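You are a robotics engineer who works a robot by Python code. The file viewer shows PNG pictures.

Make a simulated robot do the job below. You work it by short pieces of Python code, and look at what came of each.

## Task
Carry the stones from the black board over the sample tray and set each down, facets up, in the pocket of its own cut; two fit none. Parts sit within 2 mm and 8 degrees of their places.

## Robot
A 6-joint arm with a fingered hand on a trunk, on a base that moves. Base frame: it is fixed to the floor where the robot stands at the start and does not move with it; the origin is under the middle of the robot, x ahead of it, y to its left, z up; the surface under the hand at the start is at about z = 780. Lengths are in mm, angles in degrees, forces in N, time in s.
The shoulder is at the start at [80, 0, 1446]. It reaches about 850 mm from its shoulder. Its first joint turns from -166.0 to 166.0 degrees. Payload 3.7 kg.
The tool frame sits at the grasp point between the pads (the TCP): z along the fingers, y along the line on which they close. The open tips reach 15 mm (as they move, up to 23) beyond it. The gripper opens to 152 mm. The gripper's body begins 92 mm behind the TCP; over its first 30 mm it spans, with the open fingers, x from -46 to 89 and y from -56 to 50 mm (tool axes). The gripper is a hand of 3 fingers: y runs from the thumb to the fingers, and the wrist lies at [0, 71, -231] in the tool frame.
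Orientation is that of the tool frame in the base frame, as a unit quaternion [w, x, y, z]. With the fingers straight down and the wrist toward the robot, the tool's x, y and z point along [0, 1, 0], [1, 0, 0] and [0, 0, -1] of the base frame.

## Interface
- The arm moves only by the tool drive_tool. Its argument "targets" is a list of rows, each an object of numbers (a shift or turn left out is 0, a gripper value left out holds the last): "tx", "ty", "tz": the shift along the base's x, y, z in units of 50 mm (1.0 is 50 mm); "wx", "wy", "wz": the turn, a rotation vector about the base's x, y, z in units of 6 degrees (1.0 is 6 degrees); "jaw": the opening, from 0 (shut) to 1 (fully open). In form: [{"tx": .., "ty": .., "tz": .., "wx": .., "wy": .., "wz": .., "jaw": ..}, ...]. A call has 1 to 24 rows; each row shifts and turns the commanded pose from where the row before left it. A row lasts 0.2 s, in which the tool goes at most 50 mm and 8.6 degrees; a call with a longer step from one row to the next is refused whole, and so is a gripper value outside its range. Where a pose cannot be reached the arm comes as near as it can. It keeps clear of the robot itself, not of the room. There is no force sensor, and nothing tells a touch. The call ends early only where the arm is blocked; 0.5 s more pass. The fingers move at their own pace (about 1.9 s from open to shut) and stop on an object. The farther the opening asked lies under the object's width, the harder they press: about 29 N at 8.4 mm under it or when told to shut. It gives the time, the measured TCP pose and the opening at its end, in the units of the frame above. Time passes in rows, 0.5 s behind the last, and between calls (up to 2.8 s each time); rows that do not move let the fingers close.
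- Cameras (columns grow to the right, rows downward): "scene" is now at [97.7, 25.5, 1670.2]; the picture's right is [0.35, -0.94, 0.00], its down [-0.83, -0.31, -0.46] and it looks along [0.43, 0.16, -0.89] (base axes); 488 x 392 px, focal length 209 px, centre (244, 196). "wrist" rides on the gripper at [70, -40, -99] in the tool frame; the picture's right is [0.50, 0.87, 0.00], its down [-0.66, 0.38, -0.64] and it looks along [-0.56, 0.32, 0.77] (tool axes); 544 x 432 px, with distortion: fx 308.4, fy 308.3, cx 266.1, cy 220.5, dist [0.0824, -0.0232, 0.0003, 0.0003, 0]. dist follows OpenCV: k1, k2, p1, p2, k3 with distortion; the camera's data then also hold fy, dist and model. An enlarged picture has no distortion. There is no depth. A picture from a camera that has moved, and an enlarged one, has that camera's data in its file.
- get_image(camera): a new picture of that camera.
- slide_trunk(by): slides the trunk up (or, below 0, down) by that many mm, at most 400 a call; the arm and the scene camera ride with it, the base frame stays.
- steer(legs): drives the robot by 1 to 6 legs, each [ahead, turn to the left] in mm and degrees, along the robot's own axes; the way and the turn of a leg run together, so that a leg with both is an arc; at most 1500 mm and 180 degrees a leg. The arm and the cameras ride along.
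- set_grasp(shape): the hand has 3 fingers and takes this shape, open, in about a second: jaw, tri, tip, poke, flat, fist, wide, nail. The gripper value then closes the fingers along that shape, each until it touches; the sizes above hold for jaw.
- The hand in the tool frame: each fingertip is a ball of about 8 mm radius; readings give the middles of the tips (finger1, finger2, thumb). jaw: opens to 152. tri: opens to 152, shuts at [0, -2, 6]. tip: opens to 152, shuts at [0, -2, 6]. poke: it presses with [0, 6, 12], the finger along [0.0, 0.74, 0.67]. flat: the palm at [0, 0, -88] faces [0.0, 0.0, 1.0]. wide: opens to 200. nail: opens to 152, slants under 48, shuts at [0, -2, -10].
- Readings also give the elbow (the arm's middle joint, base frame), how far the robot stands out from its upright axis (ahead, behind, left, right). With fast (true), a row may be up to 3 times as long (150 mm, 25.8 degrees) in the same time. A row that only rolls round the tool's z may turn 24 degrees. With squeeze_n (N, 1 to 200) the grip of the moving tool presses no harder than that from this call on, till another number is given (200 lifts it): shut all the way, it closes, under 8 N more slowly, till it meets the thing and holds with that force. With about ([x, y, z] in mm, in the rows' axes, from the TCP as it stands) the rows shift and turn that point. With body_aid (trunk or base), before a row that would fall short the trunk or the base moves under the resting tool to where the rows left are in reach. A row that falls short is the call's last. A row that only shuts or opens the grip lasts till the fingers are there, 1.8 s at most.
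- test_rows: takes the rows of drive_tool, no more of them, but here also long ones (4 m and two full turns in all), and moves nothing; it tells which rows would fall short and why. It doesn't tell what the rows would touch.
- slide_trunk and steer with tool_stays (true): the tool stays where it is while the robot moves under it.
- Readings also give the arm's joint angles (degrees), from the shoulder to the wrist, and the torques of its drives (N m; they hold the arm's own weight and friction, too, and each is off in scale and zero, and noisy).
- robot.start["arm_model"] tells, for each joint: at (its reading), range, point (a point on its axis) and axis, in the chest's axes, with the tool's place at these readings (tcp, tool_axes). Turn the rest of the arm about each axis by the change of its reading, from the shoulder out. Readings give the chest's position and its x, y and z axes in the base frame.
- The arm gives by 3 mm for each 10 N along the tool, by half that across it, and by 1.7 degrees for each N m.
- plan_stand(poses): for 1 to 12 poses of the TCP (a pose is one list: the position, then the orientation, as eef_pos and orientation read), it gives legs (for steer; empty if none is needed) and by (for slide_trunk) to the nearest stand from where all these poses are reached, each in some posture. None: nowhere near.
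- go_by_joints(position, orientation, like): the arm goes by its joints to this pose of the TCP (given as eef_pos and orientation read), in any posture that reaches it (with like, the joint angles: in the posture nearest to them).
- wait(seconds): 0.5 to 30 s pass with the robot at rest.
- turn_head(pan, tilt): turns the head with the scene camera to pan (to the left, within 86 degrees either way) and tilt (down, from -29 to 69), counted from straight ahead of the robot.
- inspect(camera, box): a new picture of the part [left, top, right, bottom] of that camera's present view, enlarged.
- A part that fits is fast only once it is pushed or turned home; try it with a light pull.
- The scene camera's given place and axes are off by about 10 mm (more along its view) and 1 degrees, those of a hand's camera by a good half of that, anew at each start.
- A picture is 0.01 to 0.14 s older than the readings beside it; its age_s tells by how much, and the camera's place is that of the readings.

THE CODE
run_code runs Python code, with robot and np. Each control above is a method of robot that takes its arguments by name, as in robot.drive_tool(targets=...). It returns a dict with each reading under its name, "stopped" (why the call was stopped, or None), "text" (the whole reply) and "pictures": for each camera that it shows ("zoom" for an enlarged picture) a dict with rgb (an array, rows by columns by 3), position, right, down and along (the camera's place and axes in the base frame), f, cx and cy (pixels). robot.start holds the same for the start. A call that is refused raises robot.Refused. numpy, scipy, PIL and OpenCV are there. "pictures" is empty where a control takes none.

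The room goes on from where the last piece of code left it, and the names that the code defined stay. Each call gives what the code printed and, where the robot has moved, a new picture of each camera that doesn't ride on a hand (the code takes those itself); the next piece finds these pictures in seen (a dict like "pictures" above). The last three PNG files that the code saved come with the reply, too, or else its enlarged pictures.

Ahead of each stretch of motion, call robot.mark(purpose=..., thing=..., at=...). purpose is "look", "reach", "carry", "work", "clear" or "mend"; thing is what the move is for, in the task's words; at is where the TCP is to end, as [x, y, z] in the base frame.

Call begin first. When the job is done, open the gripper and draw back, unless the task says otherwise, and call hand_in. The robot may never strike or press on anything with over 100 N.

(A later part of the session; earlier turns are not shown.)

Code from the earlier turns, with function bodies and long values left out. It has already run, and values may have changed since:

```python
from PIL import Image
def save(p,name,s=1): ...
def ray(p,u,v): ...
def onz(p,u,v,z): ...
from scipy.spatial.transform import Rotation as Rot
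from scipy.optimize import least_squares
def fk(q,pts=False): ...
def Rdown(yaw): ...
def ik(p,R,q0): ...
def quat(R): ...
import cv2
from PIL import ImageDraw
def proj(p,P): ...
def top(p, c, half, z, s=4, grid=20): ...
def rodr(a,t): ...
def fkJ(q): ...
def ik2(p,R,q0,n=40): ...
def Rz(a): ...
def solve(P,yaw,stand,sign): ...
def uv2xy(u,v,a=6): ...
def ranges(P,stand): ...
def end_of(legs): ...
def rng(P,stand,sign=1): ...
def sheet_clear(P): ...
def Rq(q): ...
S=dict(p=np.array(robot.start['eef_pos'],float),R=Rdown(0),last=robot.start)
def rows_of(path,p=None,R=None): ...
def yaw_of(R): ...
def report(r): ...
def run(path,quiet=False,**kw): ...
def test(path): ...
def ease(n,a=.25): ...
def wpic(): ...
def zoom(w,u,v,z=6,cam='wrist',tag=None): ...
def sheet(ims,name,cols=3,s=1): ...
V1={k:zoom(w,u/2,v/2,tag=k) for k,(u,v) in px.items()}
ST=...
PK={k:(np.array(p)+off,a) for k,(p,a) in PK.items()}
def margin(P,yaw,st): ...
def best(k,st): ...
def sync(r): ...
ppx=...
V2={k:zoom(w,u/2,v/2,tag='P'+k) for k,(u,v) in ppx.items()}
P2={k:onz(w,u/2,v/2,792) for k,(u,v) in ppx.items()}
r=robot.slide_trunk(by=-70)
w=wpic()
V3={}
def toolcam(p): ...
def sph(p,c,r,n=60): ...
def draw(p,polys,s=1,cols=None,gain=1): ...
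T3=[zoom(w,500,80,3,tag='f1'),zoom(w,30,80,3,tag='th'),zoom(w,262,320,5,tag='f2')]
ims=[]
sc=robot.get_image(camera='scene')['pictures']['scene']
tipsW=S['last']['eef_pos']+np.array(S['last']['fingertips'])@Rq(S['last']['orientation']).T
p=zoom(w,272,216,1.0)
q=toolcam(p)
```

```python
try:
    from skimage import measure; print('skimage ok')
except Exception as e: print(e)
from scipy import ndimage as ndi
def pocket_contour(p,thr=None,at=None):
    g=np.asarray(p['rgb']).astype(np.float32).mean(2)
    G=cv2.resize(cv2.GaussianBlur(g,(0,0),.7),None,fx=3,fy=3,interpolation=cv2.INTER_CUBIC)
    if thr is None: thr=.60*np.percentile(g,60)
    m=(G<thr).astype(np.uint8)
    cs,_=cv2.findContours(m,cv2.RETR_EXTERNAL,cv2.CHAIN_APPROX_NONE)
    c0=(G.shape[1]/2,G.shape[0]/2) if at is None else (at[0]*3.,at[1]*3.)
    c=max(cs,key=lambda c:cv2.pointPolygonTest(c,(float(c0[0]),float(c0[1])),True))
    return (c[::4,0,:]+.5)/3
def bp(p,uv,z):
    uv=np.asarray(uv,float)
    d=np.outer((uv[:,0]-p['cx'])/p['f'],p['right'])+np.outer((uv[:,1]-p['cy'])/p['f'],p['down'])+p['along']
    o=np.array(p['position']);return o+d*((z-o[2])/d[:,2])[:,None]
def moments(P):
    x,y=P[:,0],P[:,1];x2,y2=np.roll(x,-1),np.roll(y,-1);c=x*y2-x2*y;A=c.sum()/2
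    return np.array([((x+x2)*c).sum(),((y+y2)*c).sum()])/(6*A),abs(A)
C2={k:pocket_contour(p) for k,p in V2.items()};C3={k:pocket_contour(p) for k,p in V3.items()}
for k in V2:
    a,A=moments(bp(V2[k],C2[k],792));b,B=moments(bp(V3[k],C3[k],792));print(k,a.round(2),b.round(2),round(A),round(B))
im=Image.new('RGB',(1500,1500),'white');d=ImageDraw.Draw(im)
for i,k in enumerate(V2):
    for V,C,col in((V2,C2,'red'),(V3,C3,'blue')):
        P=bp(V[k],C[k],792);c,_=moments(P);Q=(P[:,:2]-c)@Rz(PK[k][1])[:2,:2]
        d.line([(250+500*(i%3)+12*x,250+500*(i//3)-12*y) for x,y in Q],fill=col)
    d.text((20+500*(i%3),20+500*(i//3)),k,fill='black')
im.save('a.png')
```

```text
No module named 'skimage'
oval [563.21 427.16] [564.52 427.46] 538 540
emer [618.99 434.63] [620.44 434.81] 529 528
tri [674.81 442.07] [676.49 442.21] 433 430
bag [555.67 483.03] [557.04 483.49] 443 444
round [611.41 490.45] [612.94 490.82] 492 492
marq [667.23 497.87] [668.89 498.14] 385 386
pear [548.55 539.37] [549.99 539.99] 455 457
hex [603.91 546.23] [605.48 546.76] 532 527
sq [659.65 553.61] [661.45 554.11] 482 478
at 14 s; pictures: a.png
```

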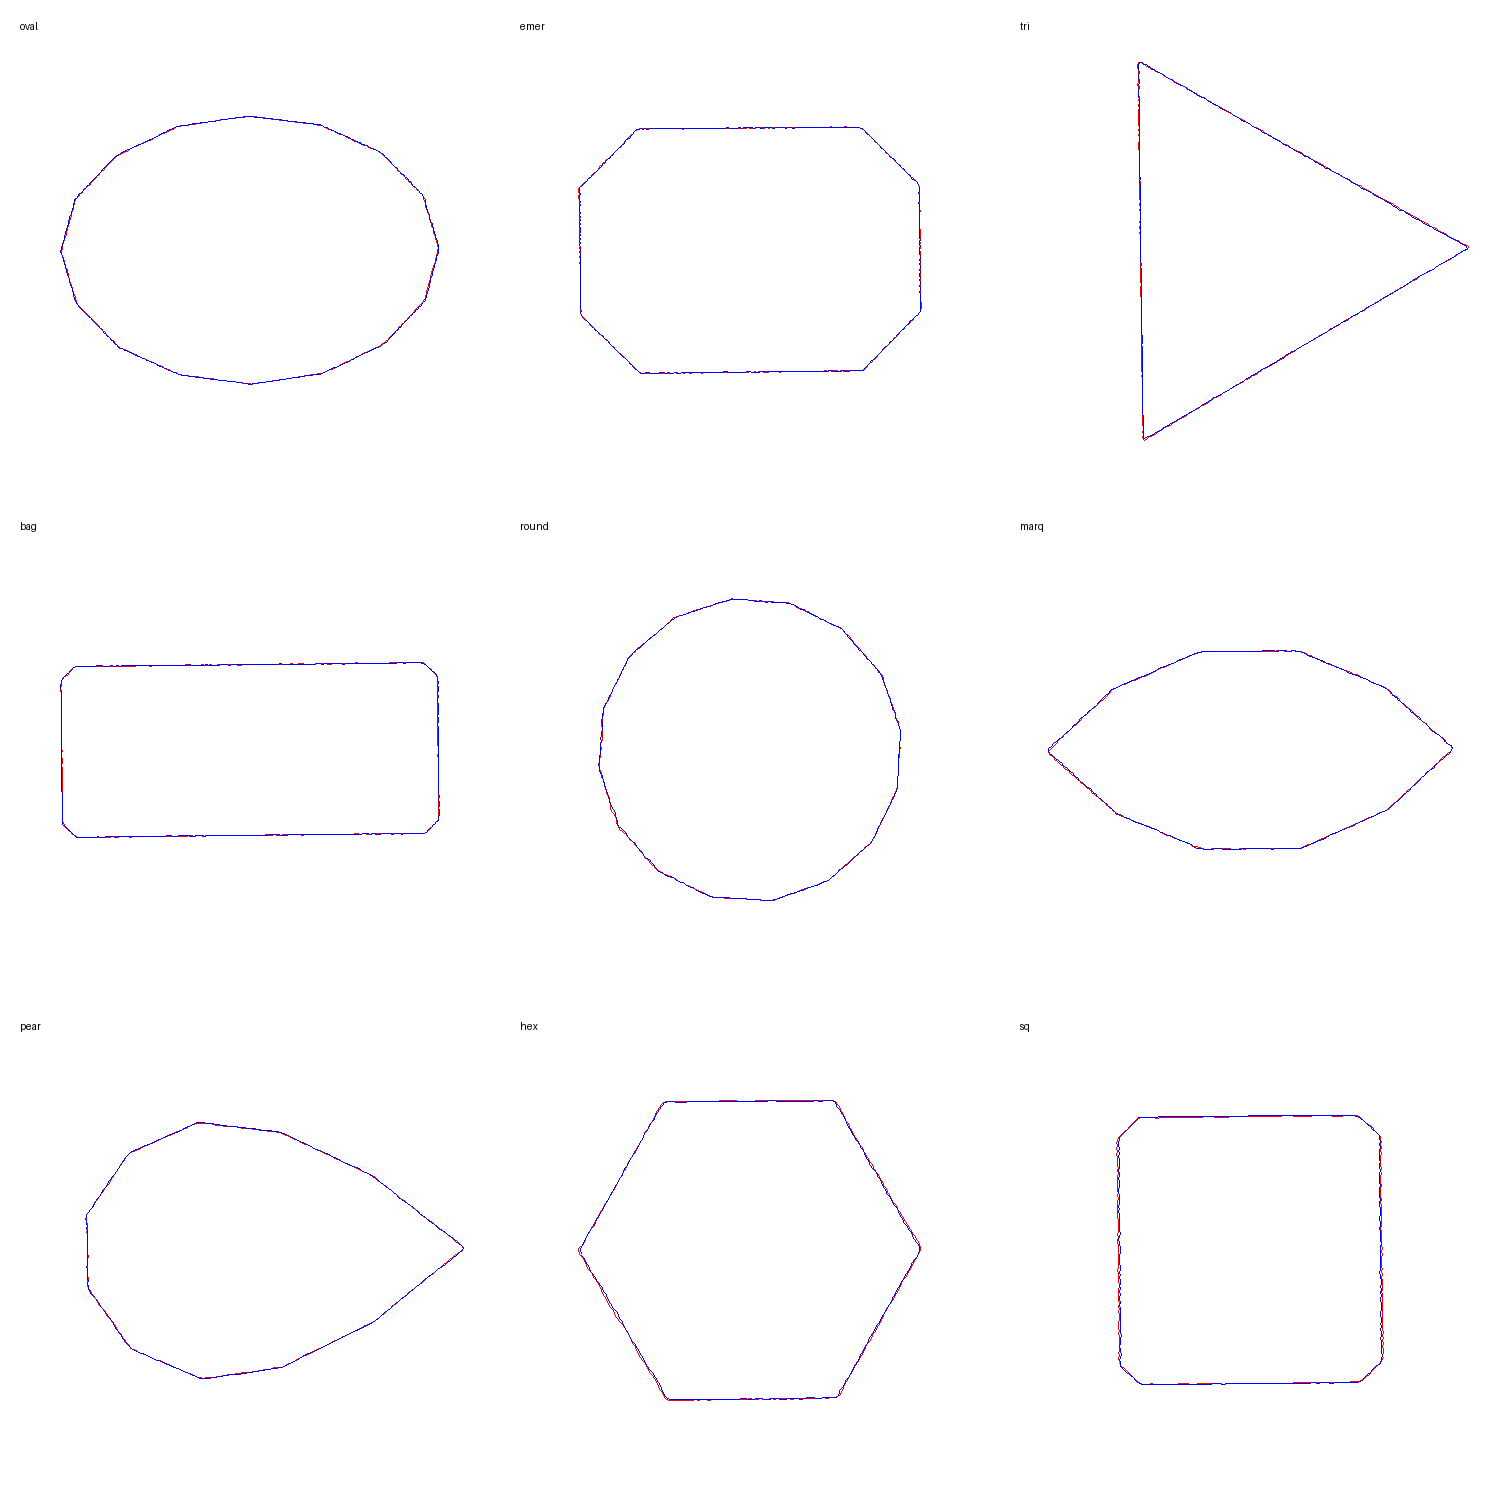

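```python
p=V3['sq'];q=V3['pear']
draw(p,[],2.5,gain=1.2).save('a.png');draw(q,[],2.5,gain=1.2).save('b.png')
p=zoom(w,150,22,5,tag='corner');draw(p,[],2.5,gain=1.2).save('c.png');pc=p
```

```text
at 14 s; pictures: a.png, b.png, c.png
```

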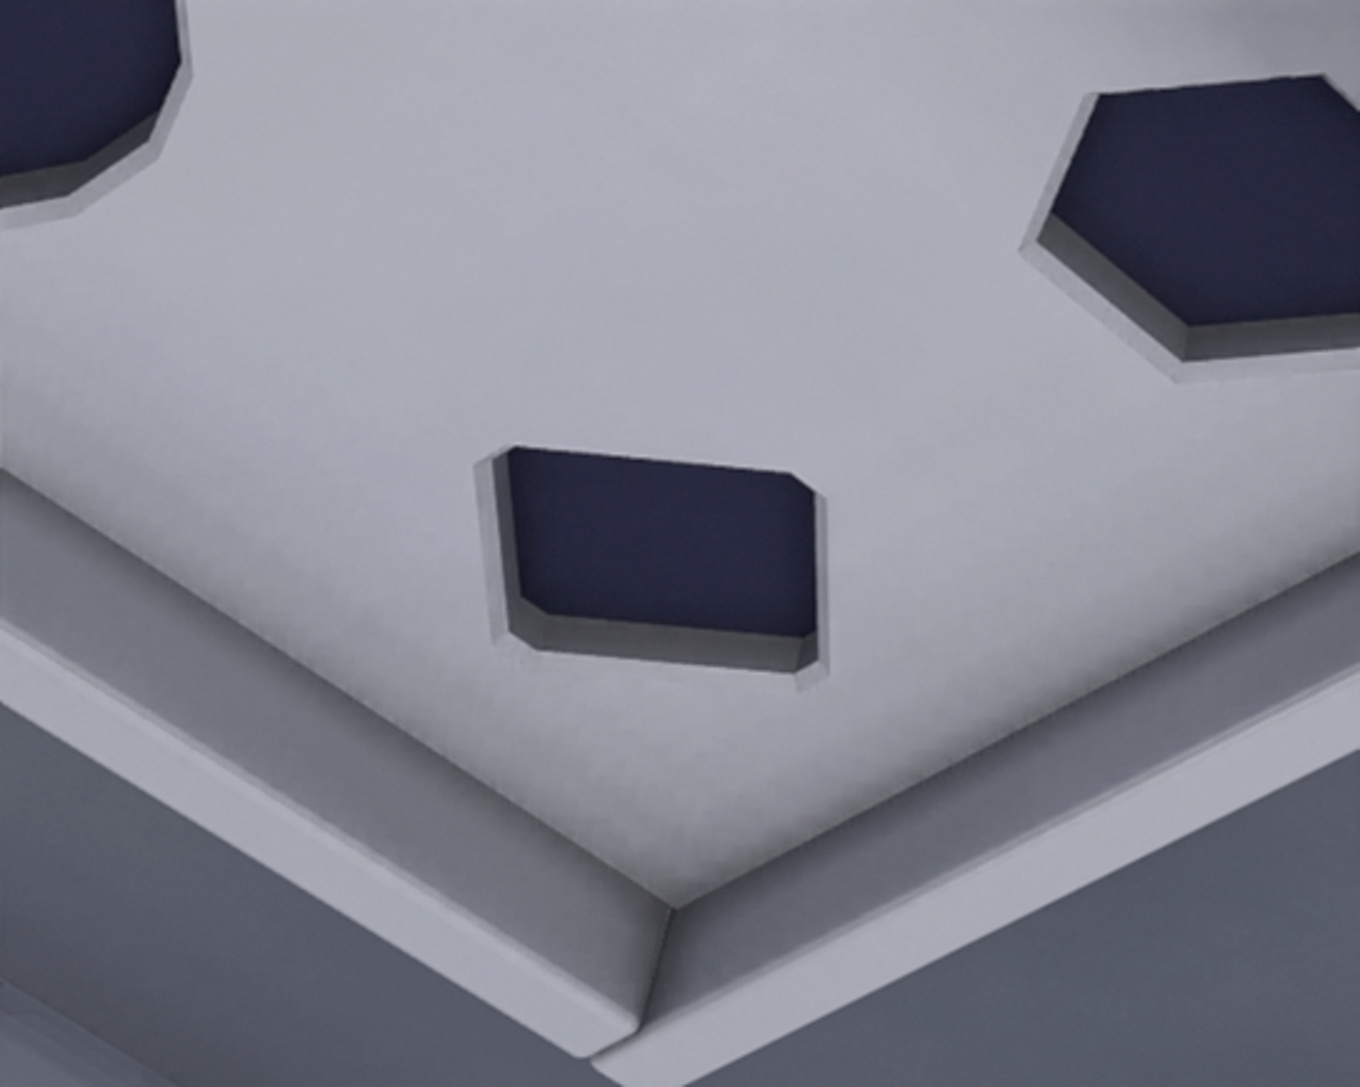

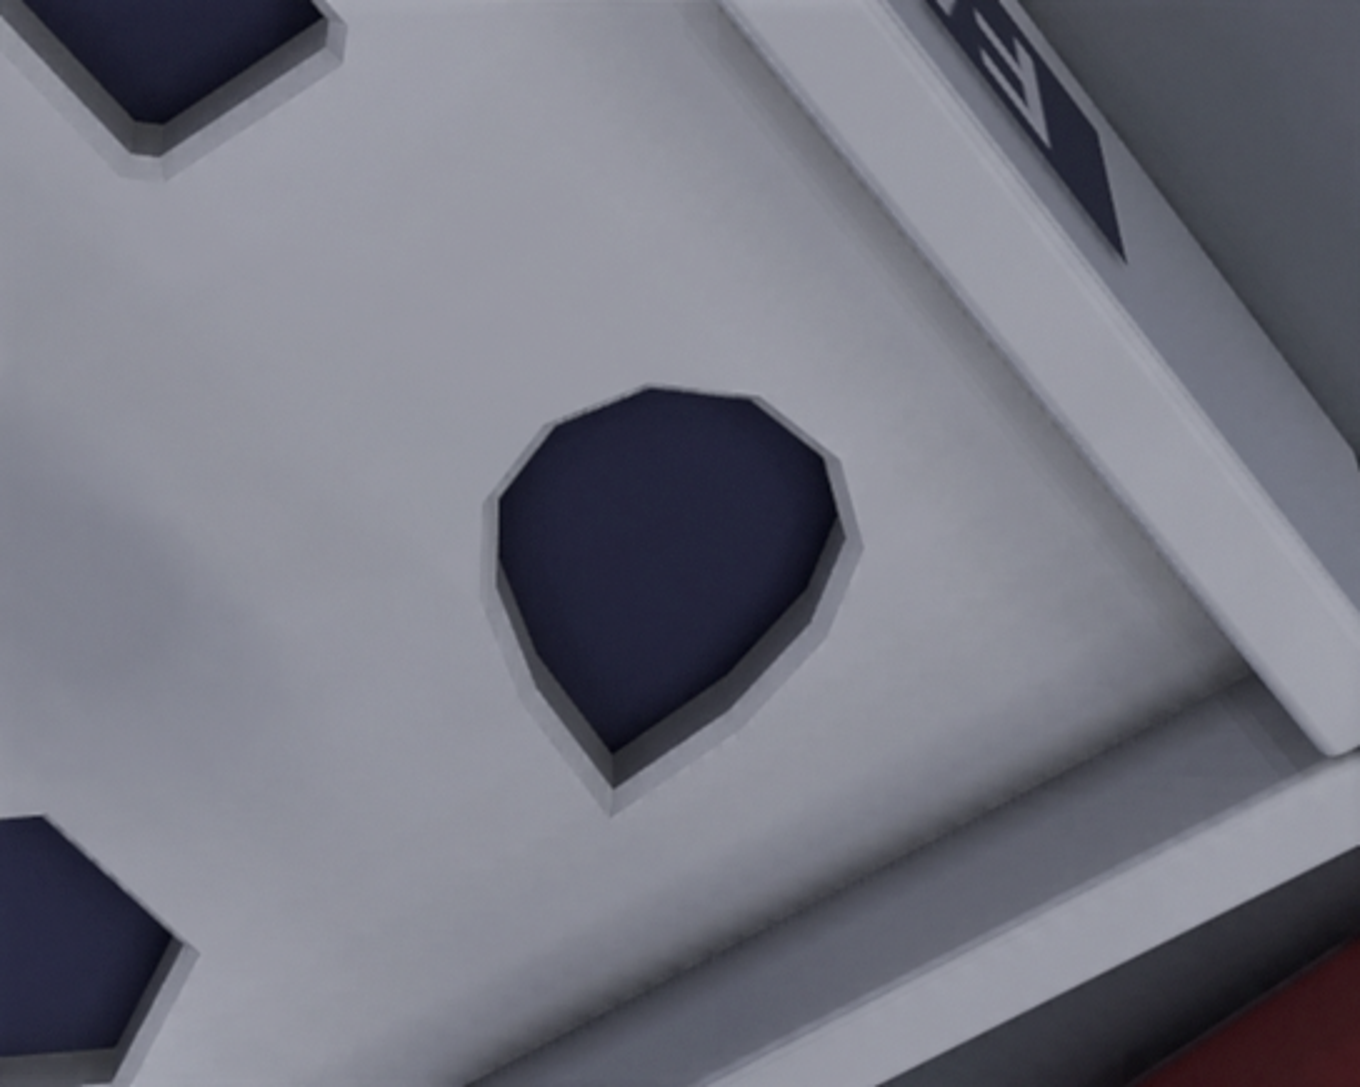

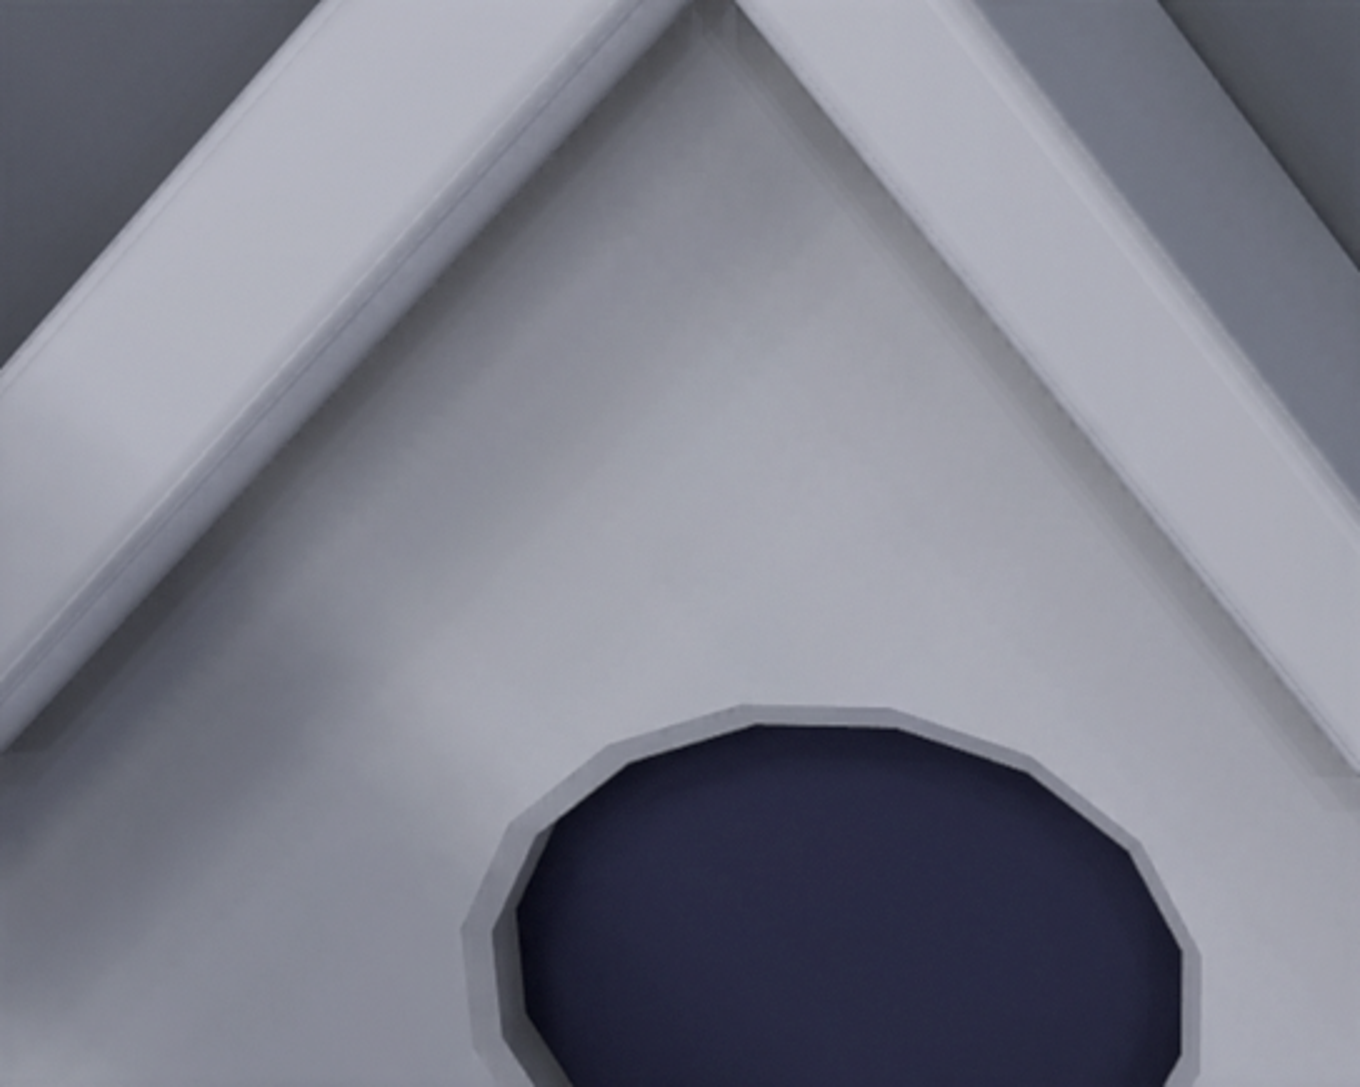

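```python
def height(p,uv0,z0,uv1,s=2.5):
    A=onz(p,uv0[0]/s,uv0[1]/s,z0)
    zs=np.arange(-30,30,.05);e=np.linalg.norm(proj(p,A+zs[:,None]*[0,0,1])-np.array(uv1)/s,axis=1)
    return A.round(2),zs[e.argmin()].round(2),e.min().round(1)
p=V3['sq']
A,hh,e=height(p,(675,908),792.8,(636,1030));print('rim',A,hh,e)
c,_=moments(bp(p,C3['sq'],792));print((A[:2]-c)@Rz(7.6)[:2,:2])
print('wall',height(p,(1185,358),792,(1187,325)),height(p,(797,672),792,(803,637)))
p=V3['pear'];print('wall',height(p,(614,790),792,(612,752)),height(p,(157,155),792,(163,123)))
for k in V3:
    c,_=moments(bp(V3[k],C3[k],792));c0,_=moments(bp(V3['round'],C3['round'],792));print(k,((c-c0)@Rz(7.6)[:2,:2]).round(2))
```

```text
rim [685.81 585.58 792.8 ] 11.4 2.9
[28.30909001 27.96904446]
wall (array([616.57, 555.23, 792.  ]), np.float64(-3.1), np.float64(1.4)) (array([660.42, 568.45, 792.  ]), np.float64(-3.25), np.float64(1.1))
wall (array([560.88, 554.22, 792.  ]), np.float64(-3.75), np.float64(0.4)) (array([560.98, 499.71, 792.  ]), np.float64(-3.45), np.float64(0.7))
oval [-56.37 -56.4 ]
emer [ 3.000e-02 -5.651e+01]
tri [ 56.56 -56.59]
bag [-56.38   0.13]
round [0. 0.]
marq [56.42 -0.14]
pear [-55.89  57.06]
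hex [1.000e-02 5.643e+01]
sq [56.45 56.32]
at 14 s; pictures: none, as the robot has not moved
```

```python
def symy(L): # points on the +y side listed from +x to -x; mirror
    L=[tuple(x) for x in L];return np.array(L+[(x,-y) for x,y in L[::-1] if y>1e-9],float)
def rect(a,b,c): return symy([(a,b-c),(a-c,b),(-a+c,b),(-a,b-c)])
def ell(a,b,n): t=np.arange(n)*2*np.pi/n; return np.stack([a*np.cos(t),b*np.sin(t)],1)
GEN=dict(oval=(lambda v:ell(v[0],v[1],16),[15.7,11.15]),emer=(lambda v:rect(*v),[14.15,10.2,4.8]),tri=(lambda v:ell(v[0],v[0],3),[18.25]),
 bag=(lambda v:rect(*v),[15.7,7.1,1.15]),round=(lambda v:ell(v[0],v[0],16),[12.65]),
 marq=(lambda v:symy([(v[0],0),(v[1],v[2]),(v[3],v[4]),(-v[3],v[4]),(-v[1],v[2]),(-v[0],0)]),[16.9,11.4,5.1,4.1,8.25]),
 pear=(lambda v:symy([(v[0],0),(v[1],v[2]),(v[3],v[4]),(v[5],v[6]),(v[7],v[8]),(-13.5,v[9])]),[17.9,10.3,6.05,2.6,9.8,-4.1,10.65,-10.05,8.1,3.0]),
 hex=(lambda v:ell(v[0],v[0],6),[14.25]),sq=(lambda v:rect(v[0],v[0],v[1]),[11.1,1.8]))
def sdist(poly,Q):  # signed distance to convex ccw polygon (max over edge lines)
    e=np.roll(poly,-1,0)-poly;n=np.stack([e[:,1],-e[:,0]],1);n/=np.linalg.norm(n,axis=1)[:,None]
    return (Q@n.T-(poly*n).sum(1)).max(1)
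def R2(a): c,s=np.cos(np.radians(a)),np.sin(np.radians(a));return np.array([[c,-s],[s,c]])
def inset(poly,c):
    e=np.roll(poly,-1,0)-poly;n=np.stack([e[:,1],-e[:,0]],1);n/=np.linalg.norm(n,axis=1)[:,None];m=np.roll(n,1,0)
    return poly-c*(n+m)/(1+(n*m).sum(1))[:,None]
PM={};PP={}
for k,(g,v0) in GEN.items():
    P=bp(V2[k],C2[k],793.8)[:,:2];c,_=moments(P);a0=PK[k][1]+.6 if k!='round' else 7.6
    s=least_squares(lambda x:sdist(g(x[3:]),(P-x[:2])@R2(x[2])),np.r_[c,a0,v0],loss='soft_l1',f_scale=.05)
    PM[k]=g(s.x[3:]);PP[k]=s.x[:3];print(k,s.x.round(2),np.std(s.fun).round(3))
def stone_contour(p,at=None,dthr=9):
    a=cv2.GaussianBlur(np.asarray(p['rgb']).astype(np.float32),(0,0),.9);g=a.max(2)*.3+a[...,:2].max(2)*.7
    bg=np.median(g[g<70]);G=cv2.resize(g,None,fx=2,fy=2,interpolation=cv2.INTER_CUBIC)
    m=cv2.morphologyEx((G>bg+dthr).astype(np.uint8),cv2.MORPH_OPEN,np.ones((3,3)));m=cv2.morphologyEx(m,cv2.MORPH_CLOSE,np.ones((9,9)))
    cs,_=cv2.findContours(m,cv2.RETR_EXTERNAL,cv2.CHAIN_APPROX_NONE)
    c0=(G.shape[1]/2,G.shape[0]/2) if at is None else (at[0]*2.,at[1]*2.)
    c=max(cs,key=lambda c:cv2.pointPolygonTest(c,(float(c0[0]),float(c0[1])),True))
    return (c[::4,0,:]+.5)/2
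from scipy.spatial import ConvexHull
def prism(poly,pose,z,h):
    Q=poly@R2(pose[2]).T+pose[:2];return np.c_[Q,np.full(len(Q),z)],np.c_[Q,np.full(len(Q),z+h)]
def hull_res(p,poly,pose,z,h,C):
    U=proj(p,np.vstack(prism(poly,pose,z,h)));return sdist(U[ConvexHull(U).vertices],C)
SC1={k:stone_contour(V1[k]) for k in GEN};ims=[];SP={}
for k in GEN:
    p=V1[k];best_=None
    for da in ([0] if k!='round' else [0,7,15]):
        s=least_squares(lambda x:hull_res(p,inset(PM[k],x[3]),x[:3],783,x[4],SC1[k]),np.r_[ST[k][0],ST[k][1]+da,.5,8],loss='cauchy',f_scale=.7)
        if best_ is None or s.cost<best_.cost: best_=s
    s=best_;SP[k]=s.x[:3];print(k,s.x.round(2),np.median(abs(s.fun)).round(2))
    b,t=prism(inset(PM[k],s.x[3]),s.x[:3],783,s.x[4])
    ims.append(draw(p,[proj(p,b),proj(p,t),SC1[k]],2,[(255,255,0),(0,255,255),(255,0,0)],1.5).crop((270,150,820,720)))
sheet(ims,'a.png')
```

```text
oval [562.68 427.02 -22.46  15.6   11.1 ] 0.017
emer [618.06 434.43  37.64  14.08  10.1    4.86] 0.021
tri [673.5  441.82   7.67  18.14] 0.021
bag [555.19 482.5   97.69  15.56   7.06   1.14] 0.016
round [610.53 489.87   7.62  12.59] 0.033
marq [665.96 497.24   7.44  16.81  11.22   5.11   4.07   8.16] 0.023
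pear [548.15 538.49  52.59  17.69  10.1    6.05   2.51   9.72  -4.2   10.6
  -9.98   8.1    3.02] 0.019
hex [603.09 545.26  37.61  14.21] 0.039
sq [658.44 552.59  52.62  10.95   1.73] 0.069
oval [479.51  88.15 -28.07   0.51   7.77] 0.18
emer [373.04 244.62  26.39   0.51   6.52] 0.48
tri [427.61  50.95  46.88   0.51   8.27] 0.14
bag [355.93 101.59  40.03   0.49   8.06] 0.19
round [456.23 150.91  17.37   0.46   7.72] 0.21
marq [417.32 272.41   6.01   0.5    7.05] 1.05
pear [386.5  165.79  30.01   0.55   7.93] 0.28
hex [399.12  88.86 -11.09   0.45   8.11] 0.18
sq [ 4.8296e+02  2.0400e+02 -1.2000e-01  4.0000e-01  7.6700e+00] 0.21
at 14 s; pictures: a.png
```

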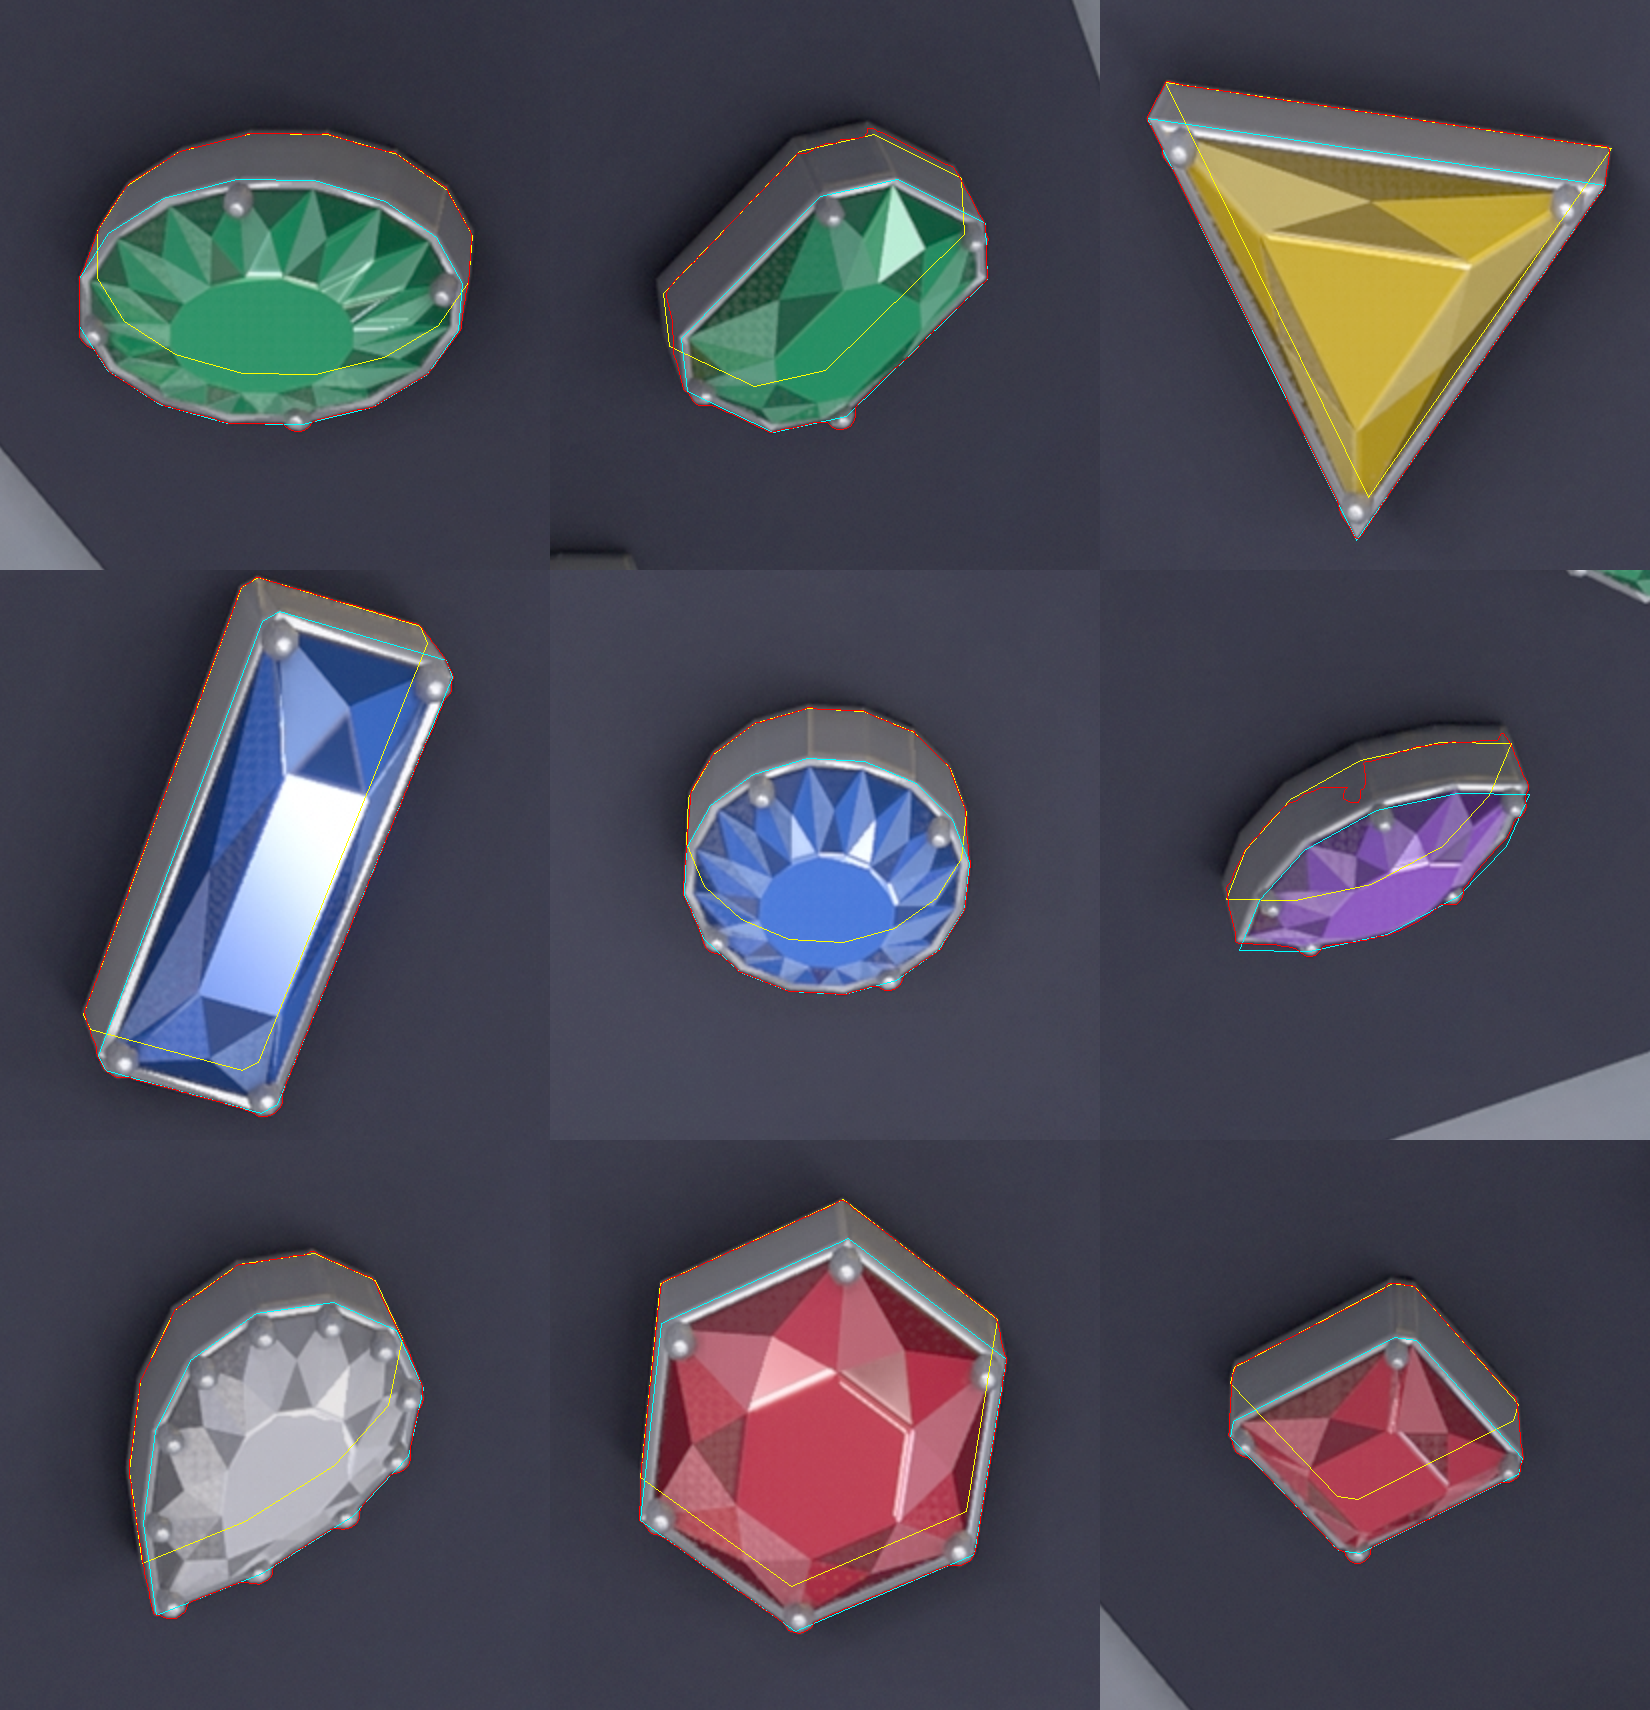

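```python
from scipy.interpolate import splprep,splev
def curve(pts,n=400,rad=35):
    # polyline with rounded corners
    pts=[np.array(p,float) for p in pts];out=[pts[0]]
    for i in range(1,len(pts)-1):
        a,b,c=pts[i-1],pts[i],pts[i+1];la,lc=np.linalg.norm(a-b),np.linalg.norm(c-b)
        A=b+(a-b)*min(rad/la,.6 if i==1 else .5);C=b+(c-b)*min(rad/lc,.6 if i==len(pts)-2 else .5)
        for t in np.linspace(0,1,15): out.append((1-t)**2*A+2*t*(1-t)*b+t*t*C)
    out.append(pts[-1]);out=np.array(out);s=np.r_[0,np.cumsum(np.linalg.norm(np.diff(out,axis=0),axis=1))]
    return out,s
def plan(pts,yaw,jaw=None,v=38,wv=7,win=(0,1),jwin=None,p0=None,y0=None,nmin=2,a=.3):
    p0=S['p'] if p0 is None else p0;y0=S['yaw'] if y0 is None else y0
    C,s=curve([p0]+list(pts));L=s[-1]
    n=nmin
    while True:
        f=ease(n,a);g=np.clip((f-win[0])/(win[1]-win[0]),0,1);Y=y0+(yaw-y0)*g
        if np.diff(np.r_[0,f]).max()*L<=v and abs(np.diff(np.r_[y0,Y])).max()<=wv: break
        n+=1
    path=[]
    for i in range(n):
        P=np.array([np.interp(f[i]*L,s,C[:,j]) for j in range(3)]) if L>0 else np.array(p0,float)
        j=None
        if jaw is not None and (jwin is None or f[i]>=jwin): j=jaw
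        path.append((P,Rdown(Y[i]),j))
    return path
def go(path,check=True,**kw):
    if check:
        for i in range(0,len(path),24):
            part=path[i:i+24];rows=rows_of(part) if i==0 else rows_of([path[i-1]]+path[i:i+23])
            t=robot.test_rows(targets=rows)['text']
            if 'would fall short' in t and i==0: print(t);return None
    r=run(path,**kw);S['yaw']=S['yaw']+((yaw_of(S['R'])-S['yaw']+180)%360-180)
    print('  cmd',S['p'].round(2),'yaw %.2f'%S['yaw'],'meas-cmd',(np.array(r['eef_pos'])-S['p']).round(2))
    return r
S['yaw']=121.0;S['R']=Rdown(121.0)
st=(135,366,6,1376);print(margin((456,151),60,st),margin((456,151),70,st))
robot.mark(purpose='reach',thing='round stone',at=[456,151,845])
r=go(plan([(470,230,880),(456,151,845)],65,jaw=46/152))
w=wpic();W4=w;save(w,'a.png',2)
```

```text
13.197709134885187 19.23248501096947
t 16.8 pos [454.9, 150.3, 846.5] yaw 64.8 z-axis [ 0.003  0.005 -1.   ] w 46.9 stopped None 
  q [37.0, 3.0, 0.0, 103.3, -39.9, -98.8, -104.9] tips [[28.3, 14.9, 6.0], [-26.8, 14.7, 6.0], [-0.1, -31.8, 6.5]] chest [135.3, 366.3, 1376.2]
  cmd [456. 151. 845.] yaw 65.00 meas-cmd [-1.1 -0.7  1.5]
at 17 s; pictures: scene, a.png
```

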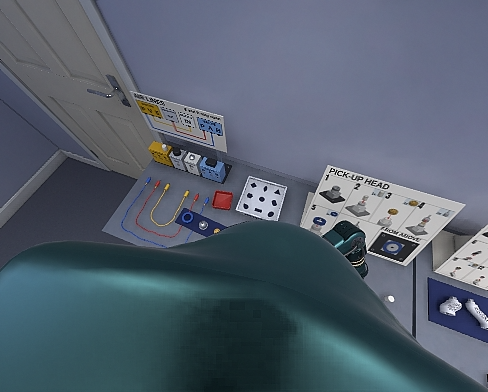

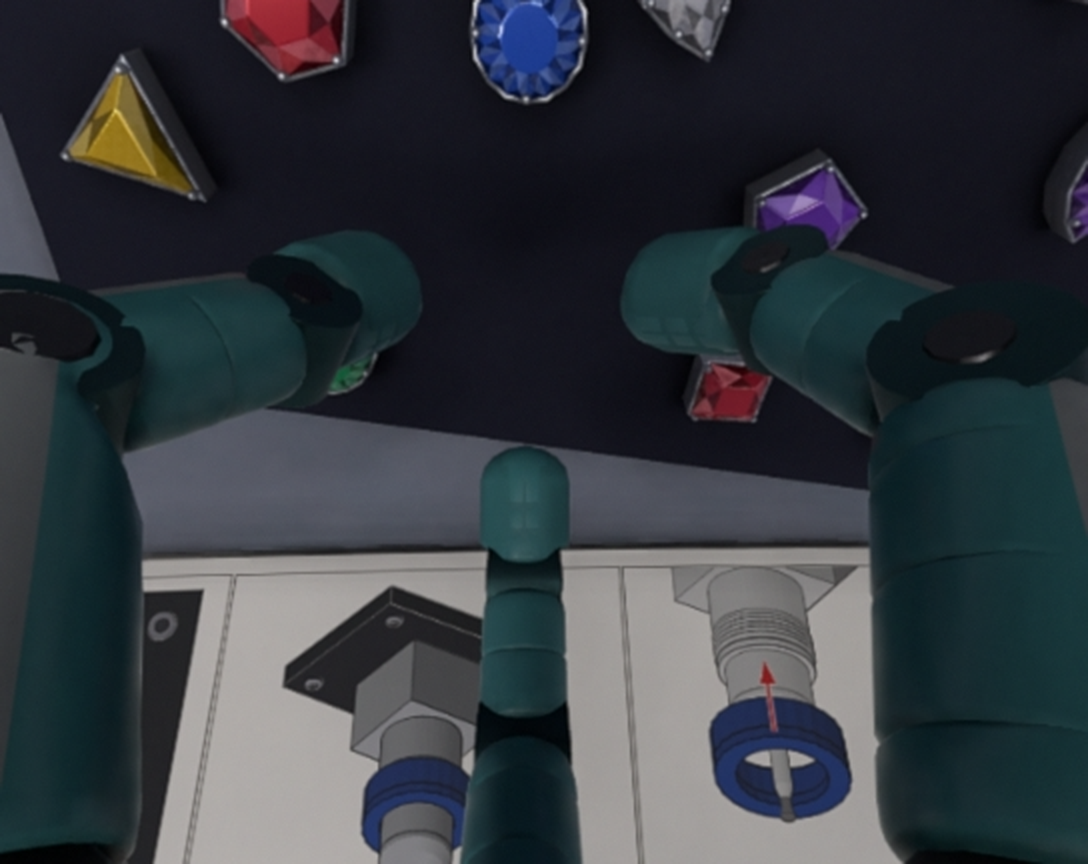

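```python
V4={}
for k,(u,v) in dict(round=(529,40),tri=(135,135),hex=(288,30),pear=(688,20),sq=(728,390),pent=(805,200),oval=(350,372)).items():
    V4[k]=zoom(w,u/2,v/2,4,tag=k);print(k,onz(w,u/2,v/2,791).round(1))
sheet(list(V4.values())[:6],'a.png')
Tp4=zoom(w,262,190,2.2,tag='tips');q=toolcam(Tp4)
draw(Tp4,[sph(q,c,8) for c in Tp4['tips']],2.5,gain=1.7).save('b.png')
top(w,(440,150),130,790,4).save('c.png')
```

```text
round [394.8 143.8 791. ]
tri [421.  58. 791.]
hex [397.8  94.9 791. ]
pear [389.  175.7 791. ]
sq [478.  211.2 791. ]
pent [421.7 212.9 791. ]
oval [480.5  97.8 791. ]
at 17 s; pictures: a.png, b.png, c.png
```

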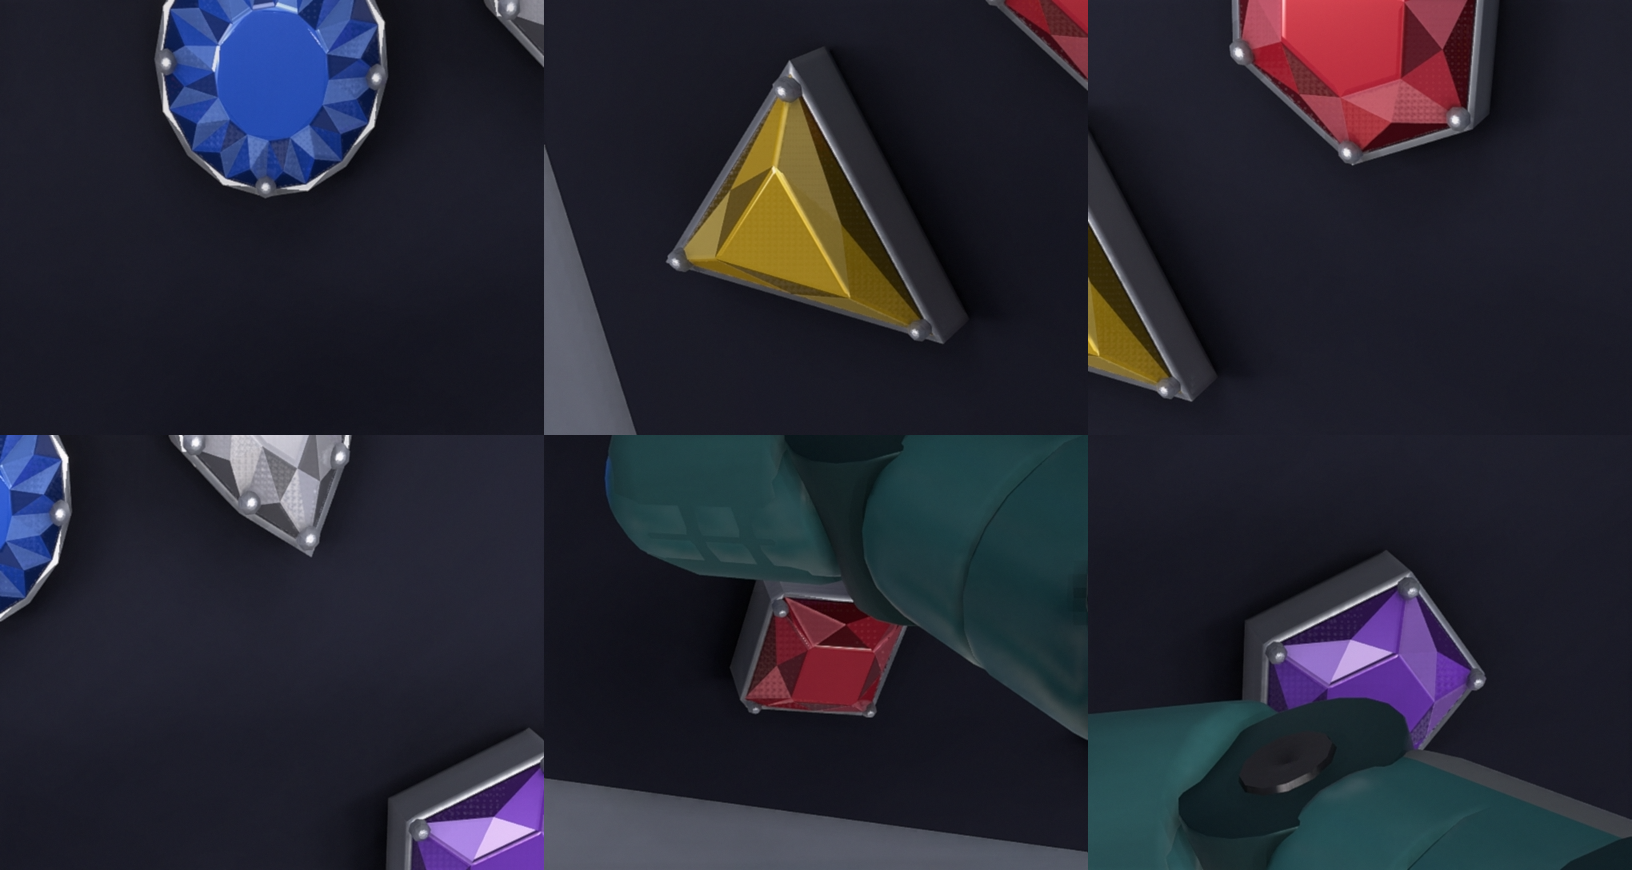

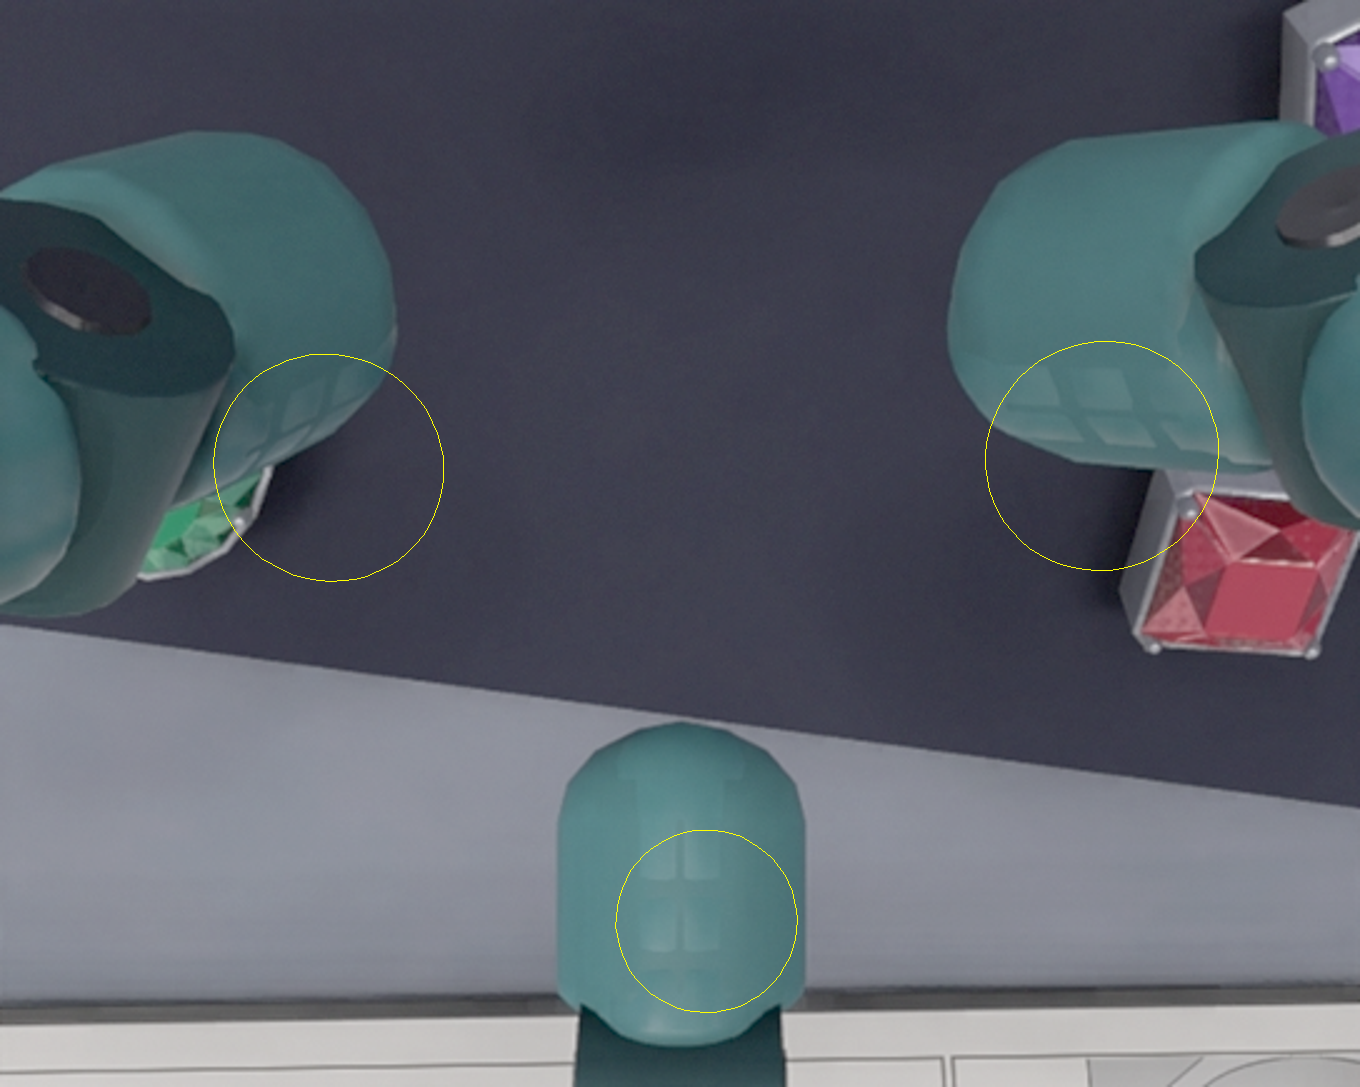

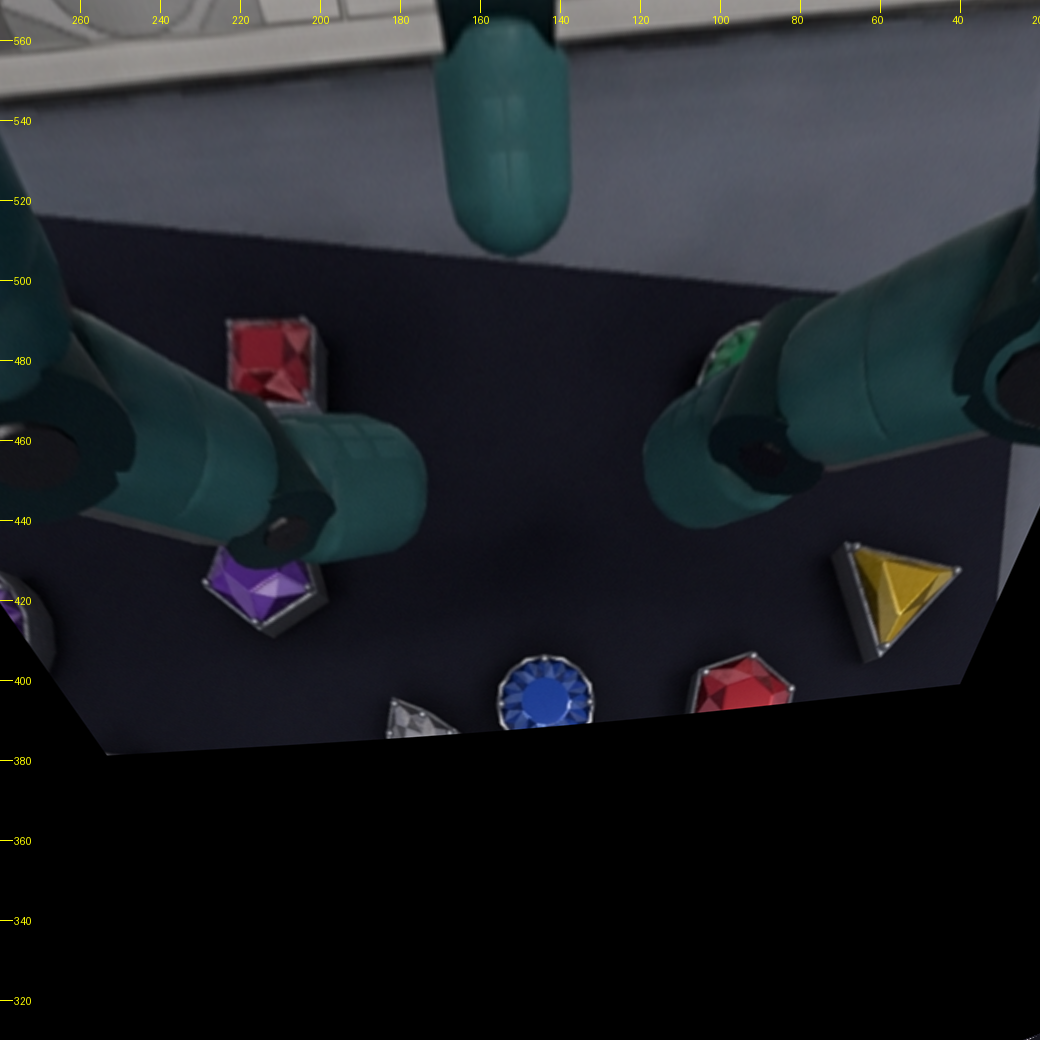

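```python
# nominal mount = mean over views; tool pose per view = mean of the two independent readings
CP0=np.array([70.,-40.3,-98.6])
_r=np.array([.5,.866,0]);_a=np.array([-np.sin(np.radians(40))*.866,np.sin(np.radians(40))*.5,np.cos(np.radians(40))]);_r/=np.linalg.norm(_r);_a/=np.linalg.norm(_a)
CR0=np.stack([_r,np.cross(_a,_r),_a],1)
def camR(p): return np.stack([p['right'],p['down'],p['along']],1)
def toolpose(p):
    Rc=Rot.from_matrix(camR(p)@CR0.T);Rm=Rot.concatenate([Rc,Rot.from_matrix(p['Rt'])]).mean().as_matrix()
    return (p['tcp']+np.array(p['position'])-Rm@CP0)/2,Rm
def rv(v): return Rot.from_rotvec(np.radians(v)).as_matrix()
def mkcam(p,he,t,R):
    Rc=R@rv(he[3:])@CR0
    return dict(rgb=p['rgb'],f=p['f'],cx=p['cx'],cy=p['cy'],position=t+R@(CP0+he[:3]),right=Rc[:,0],down=Rc[:,1],along=Rc[:,2],**({'fy':p['fy'],'dist':p['dist']} if 'dist' in p else {}))
print([toolcam(p)['position'].round(1) for p in (V1['tri'],V2['tri'],V3['tri'],V4['tri'])])
def teal(p):
    a=cv2.GaussianBlur(np.asarray(p['rgb']).astype(np.float32),(0,0),.8)
    return (a[...,1]-a[...,0])/(a.sum(2)/3+10)
def teal_contours(p,thr=.22):
    m=(cv2.resize(teal(p),None,fx=2,fy=2,interpolation=cv2.INTER_CUBIC)>thr).astype(np.uint8)
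    cs,_=cv2.findContours(m,cv2.RETR_EXTERNAL,cv2.CHAIN_APPROX_NONE)
    return [(c[::3,0,:]+.5)/2 for c in cs if len(c)>200]
T4=[zoom(w,335,147,4,tag='f1'),zoom(w,185,147,4,tag='th'),zoom(w,263,245,4,tag='f2')]
sheet([draw(p,teal_contours(p),1,gain=1.6) for p in T4+T3],'a.png')
SC4={k:stone_contour(V4[k],at=at) for k,at in dict(round=(272,80),tri=(250,220),hex=(270,50),pear=(270,30)).items()}
```

```text
[array([ 69.1, -40. , -97.8]), array([ 70.9, -40.8, -98.4]), array([ 70.8, -40.2, -98.8]), array([ 69.8, -41.8, -98.5])]
at 17 s; pictures: a.png
```

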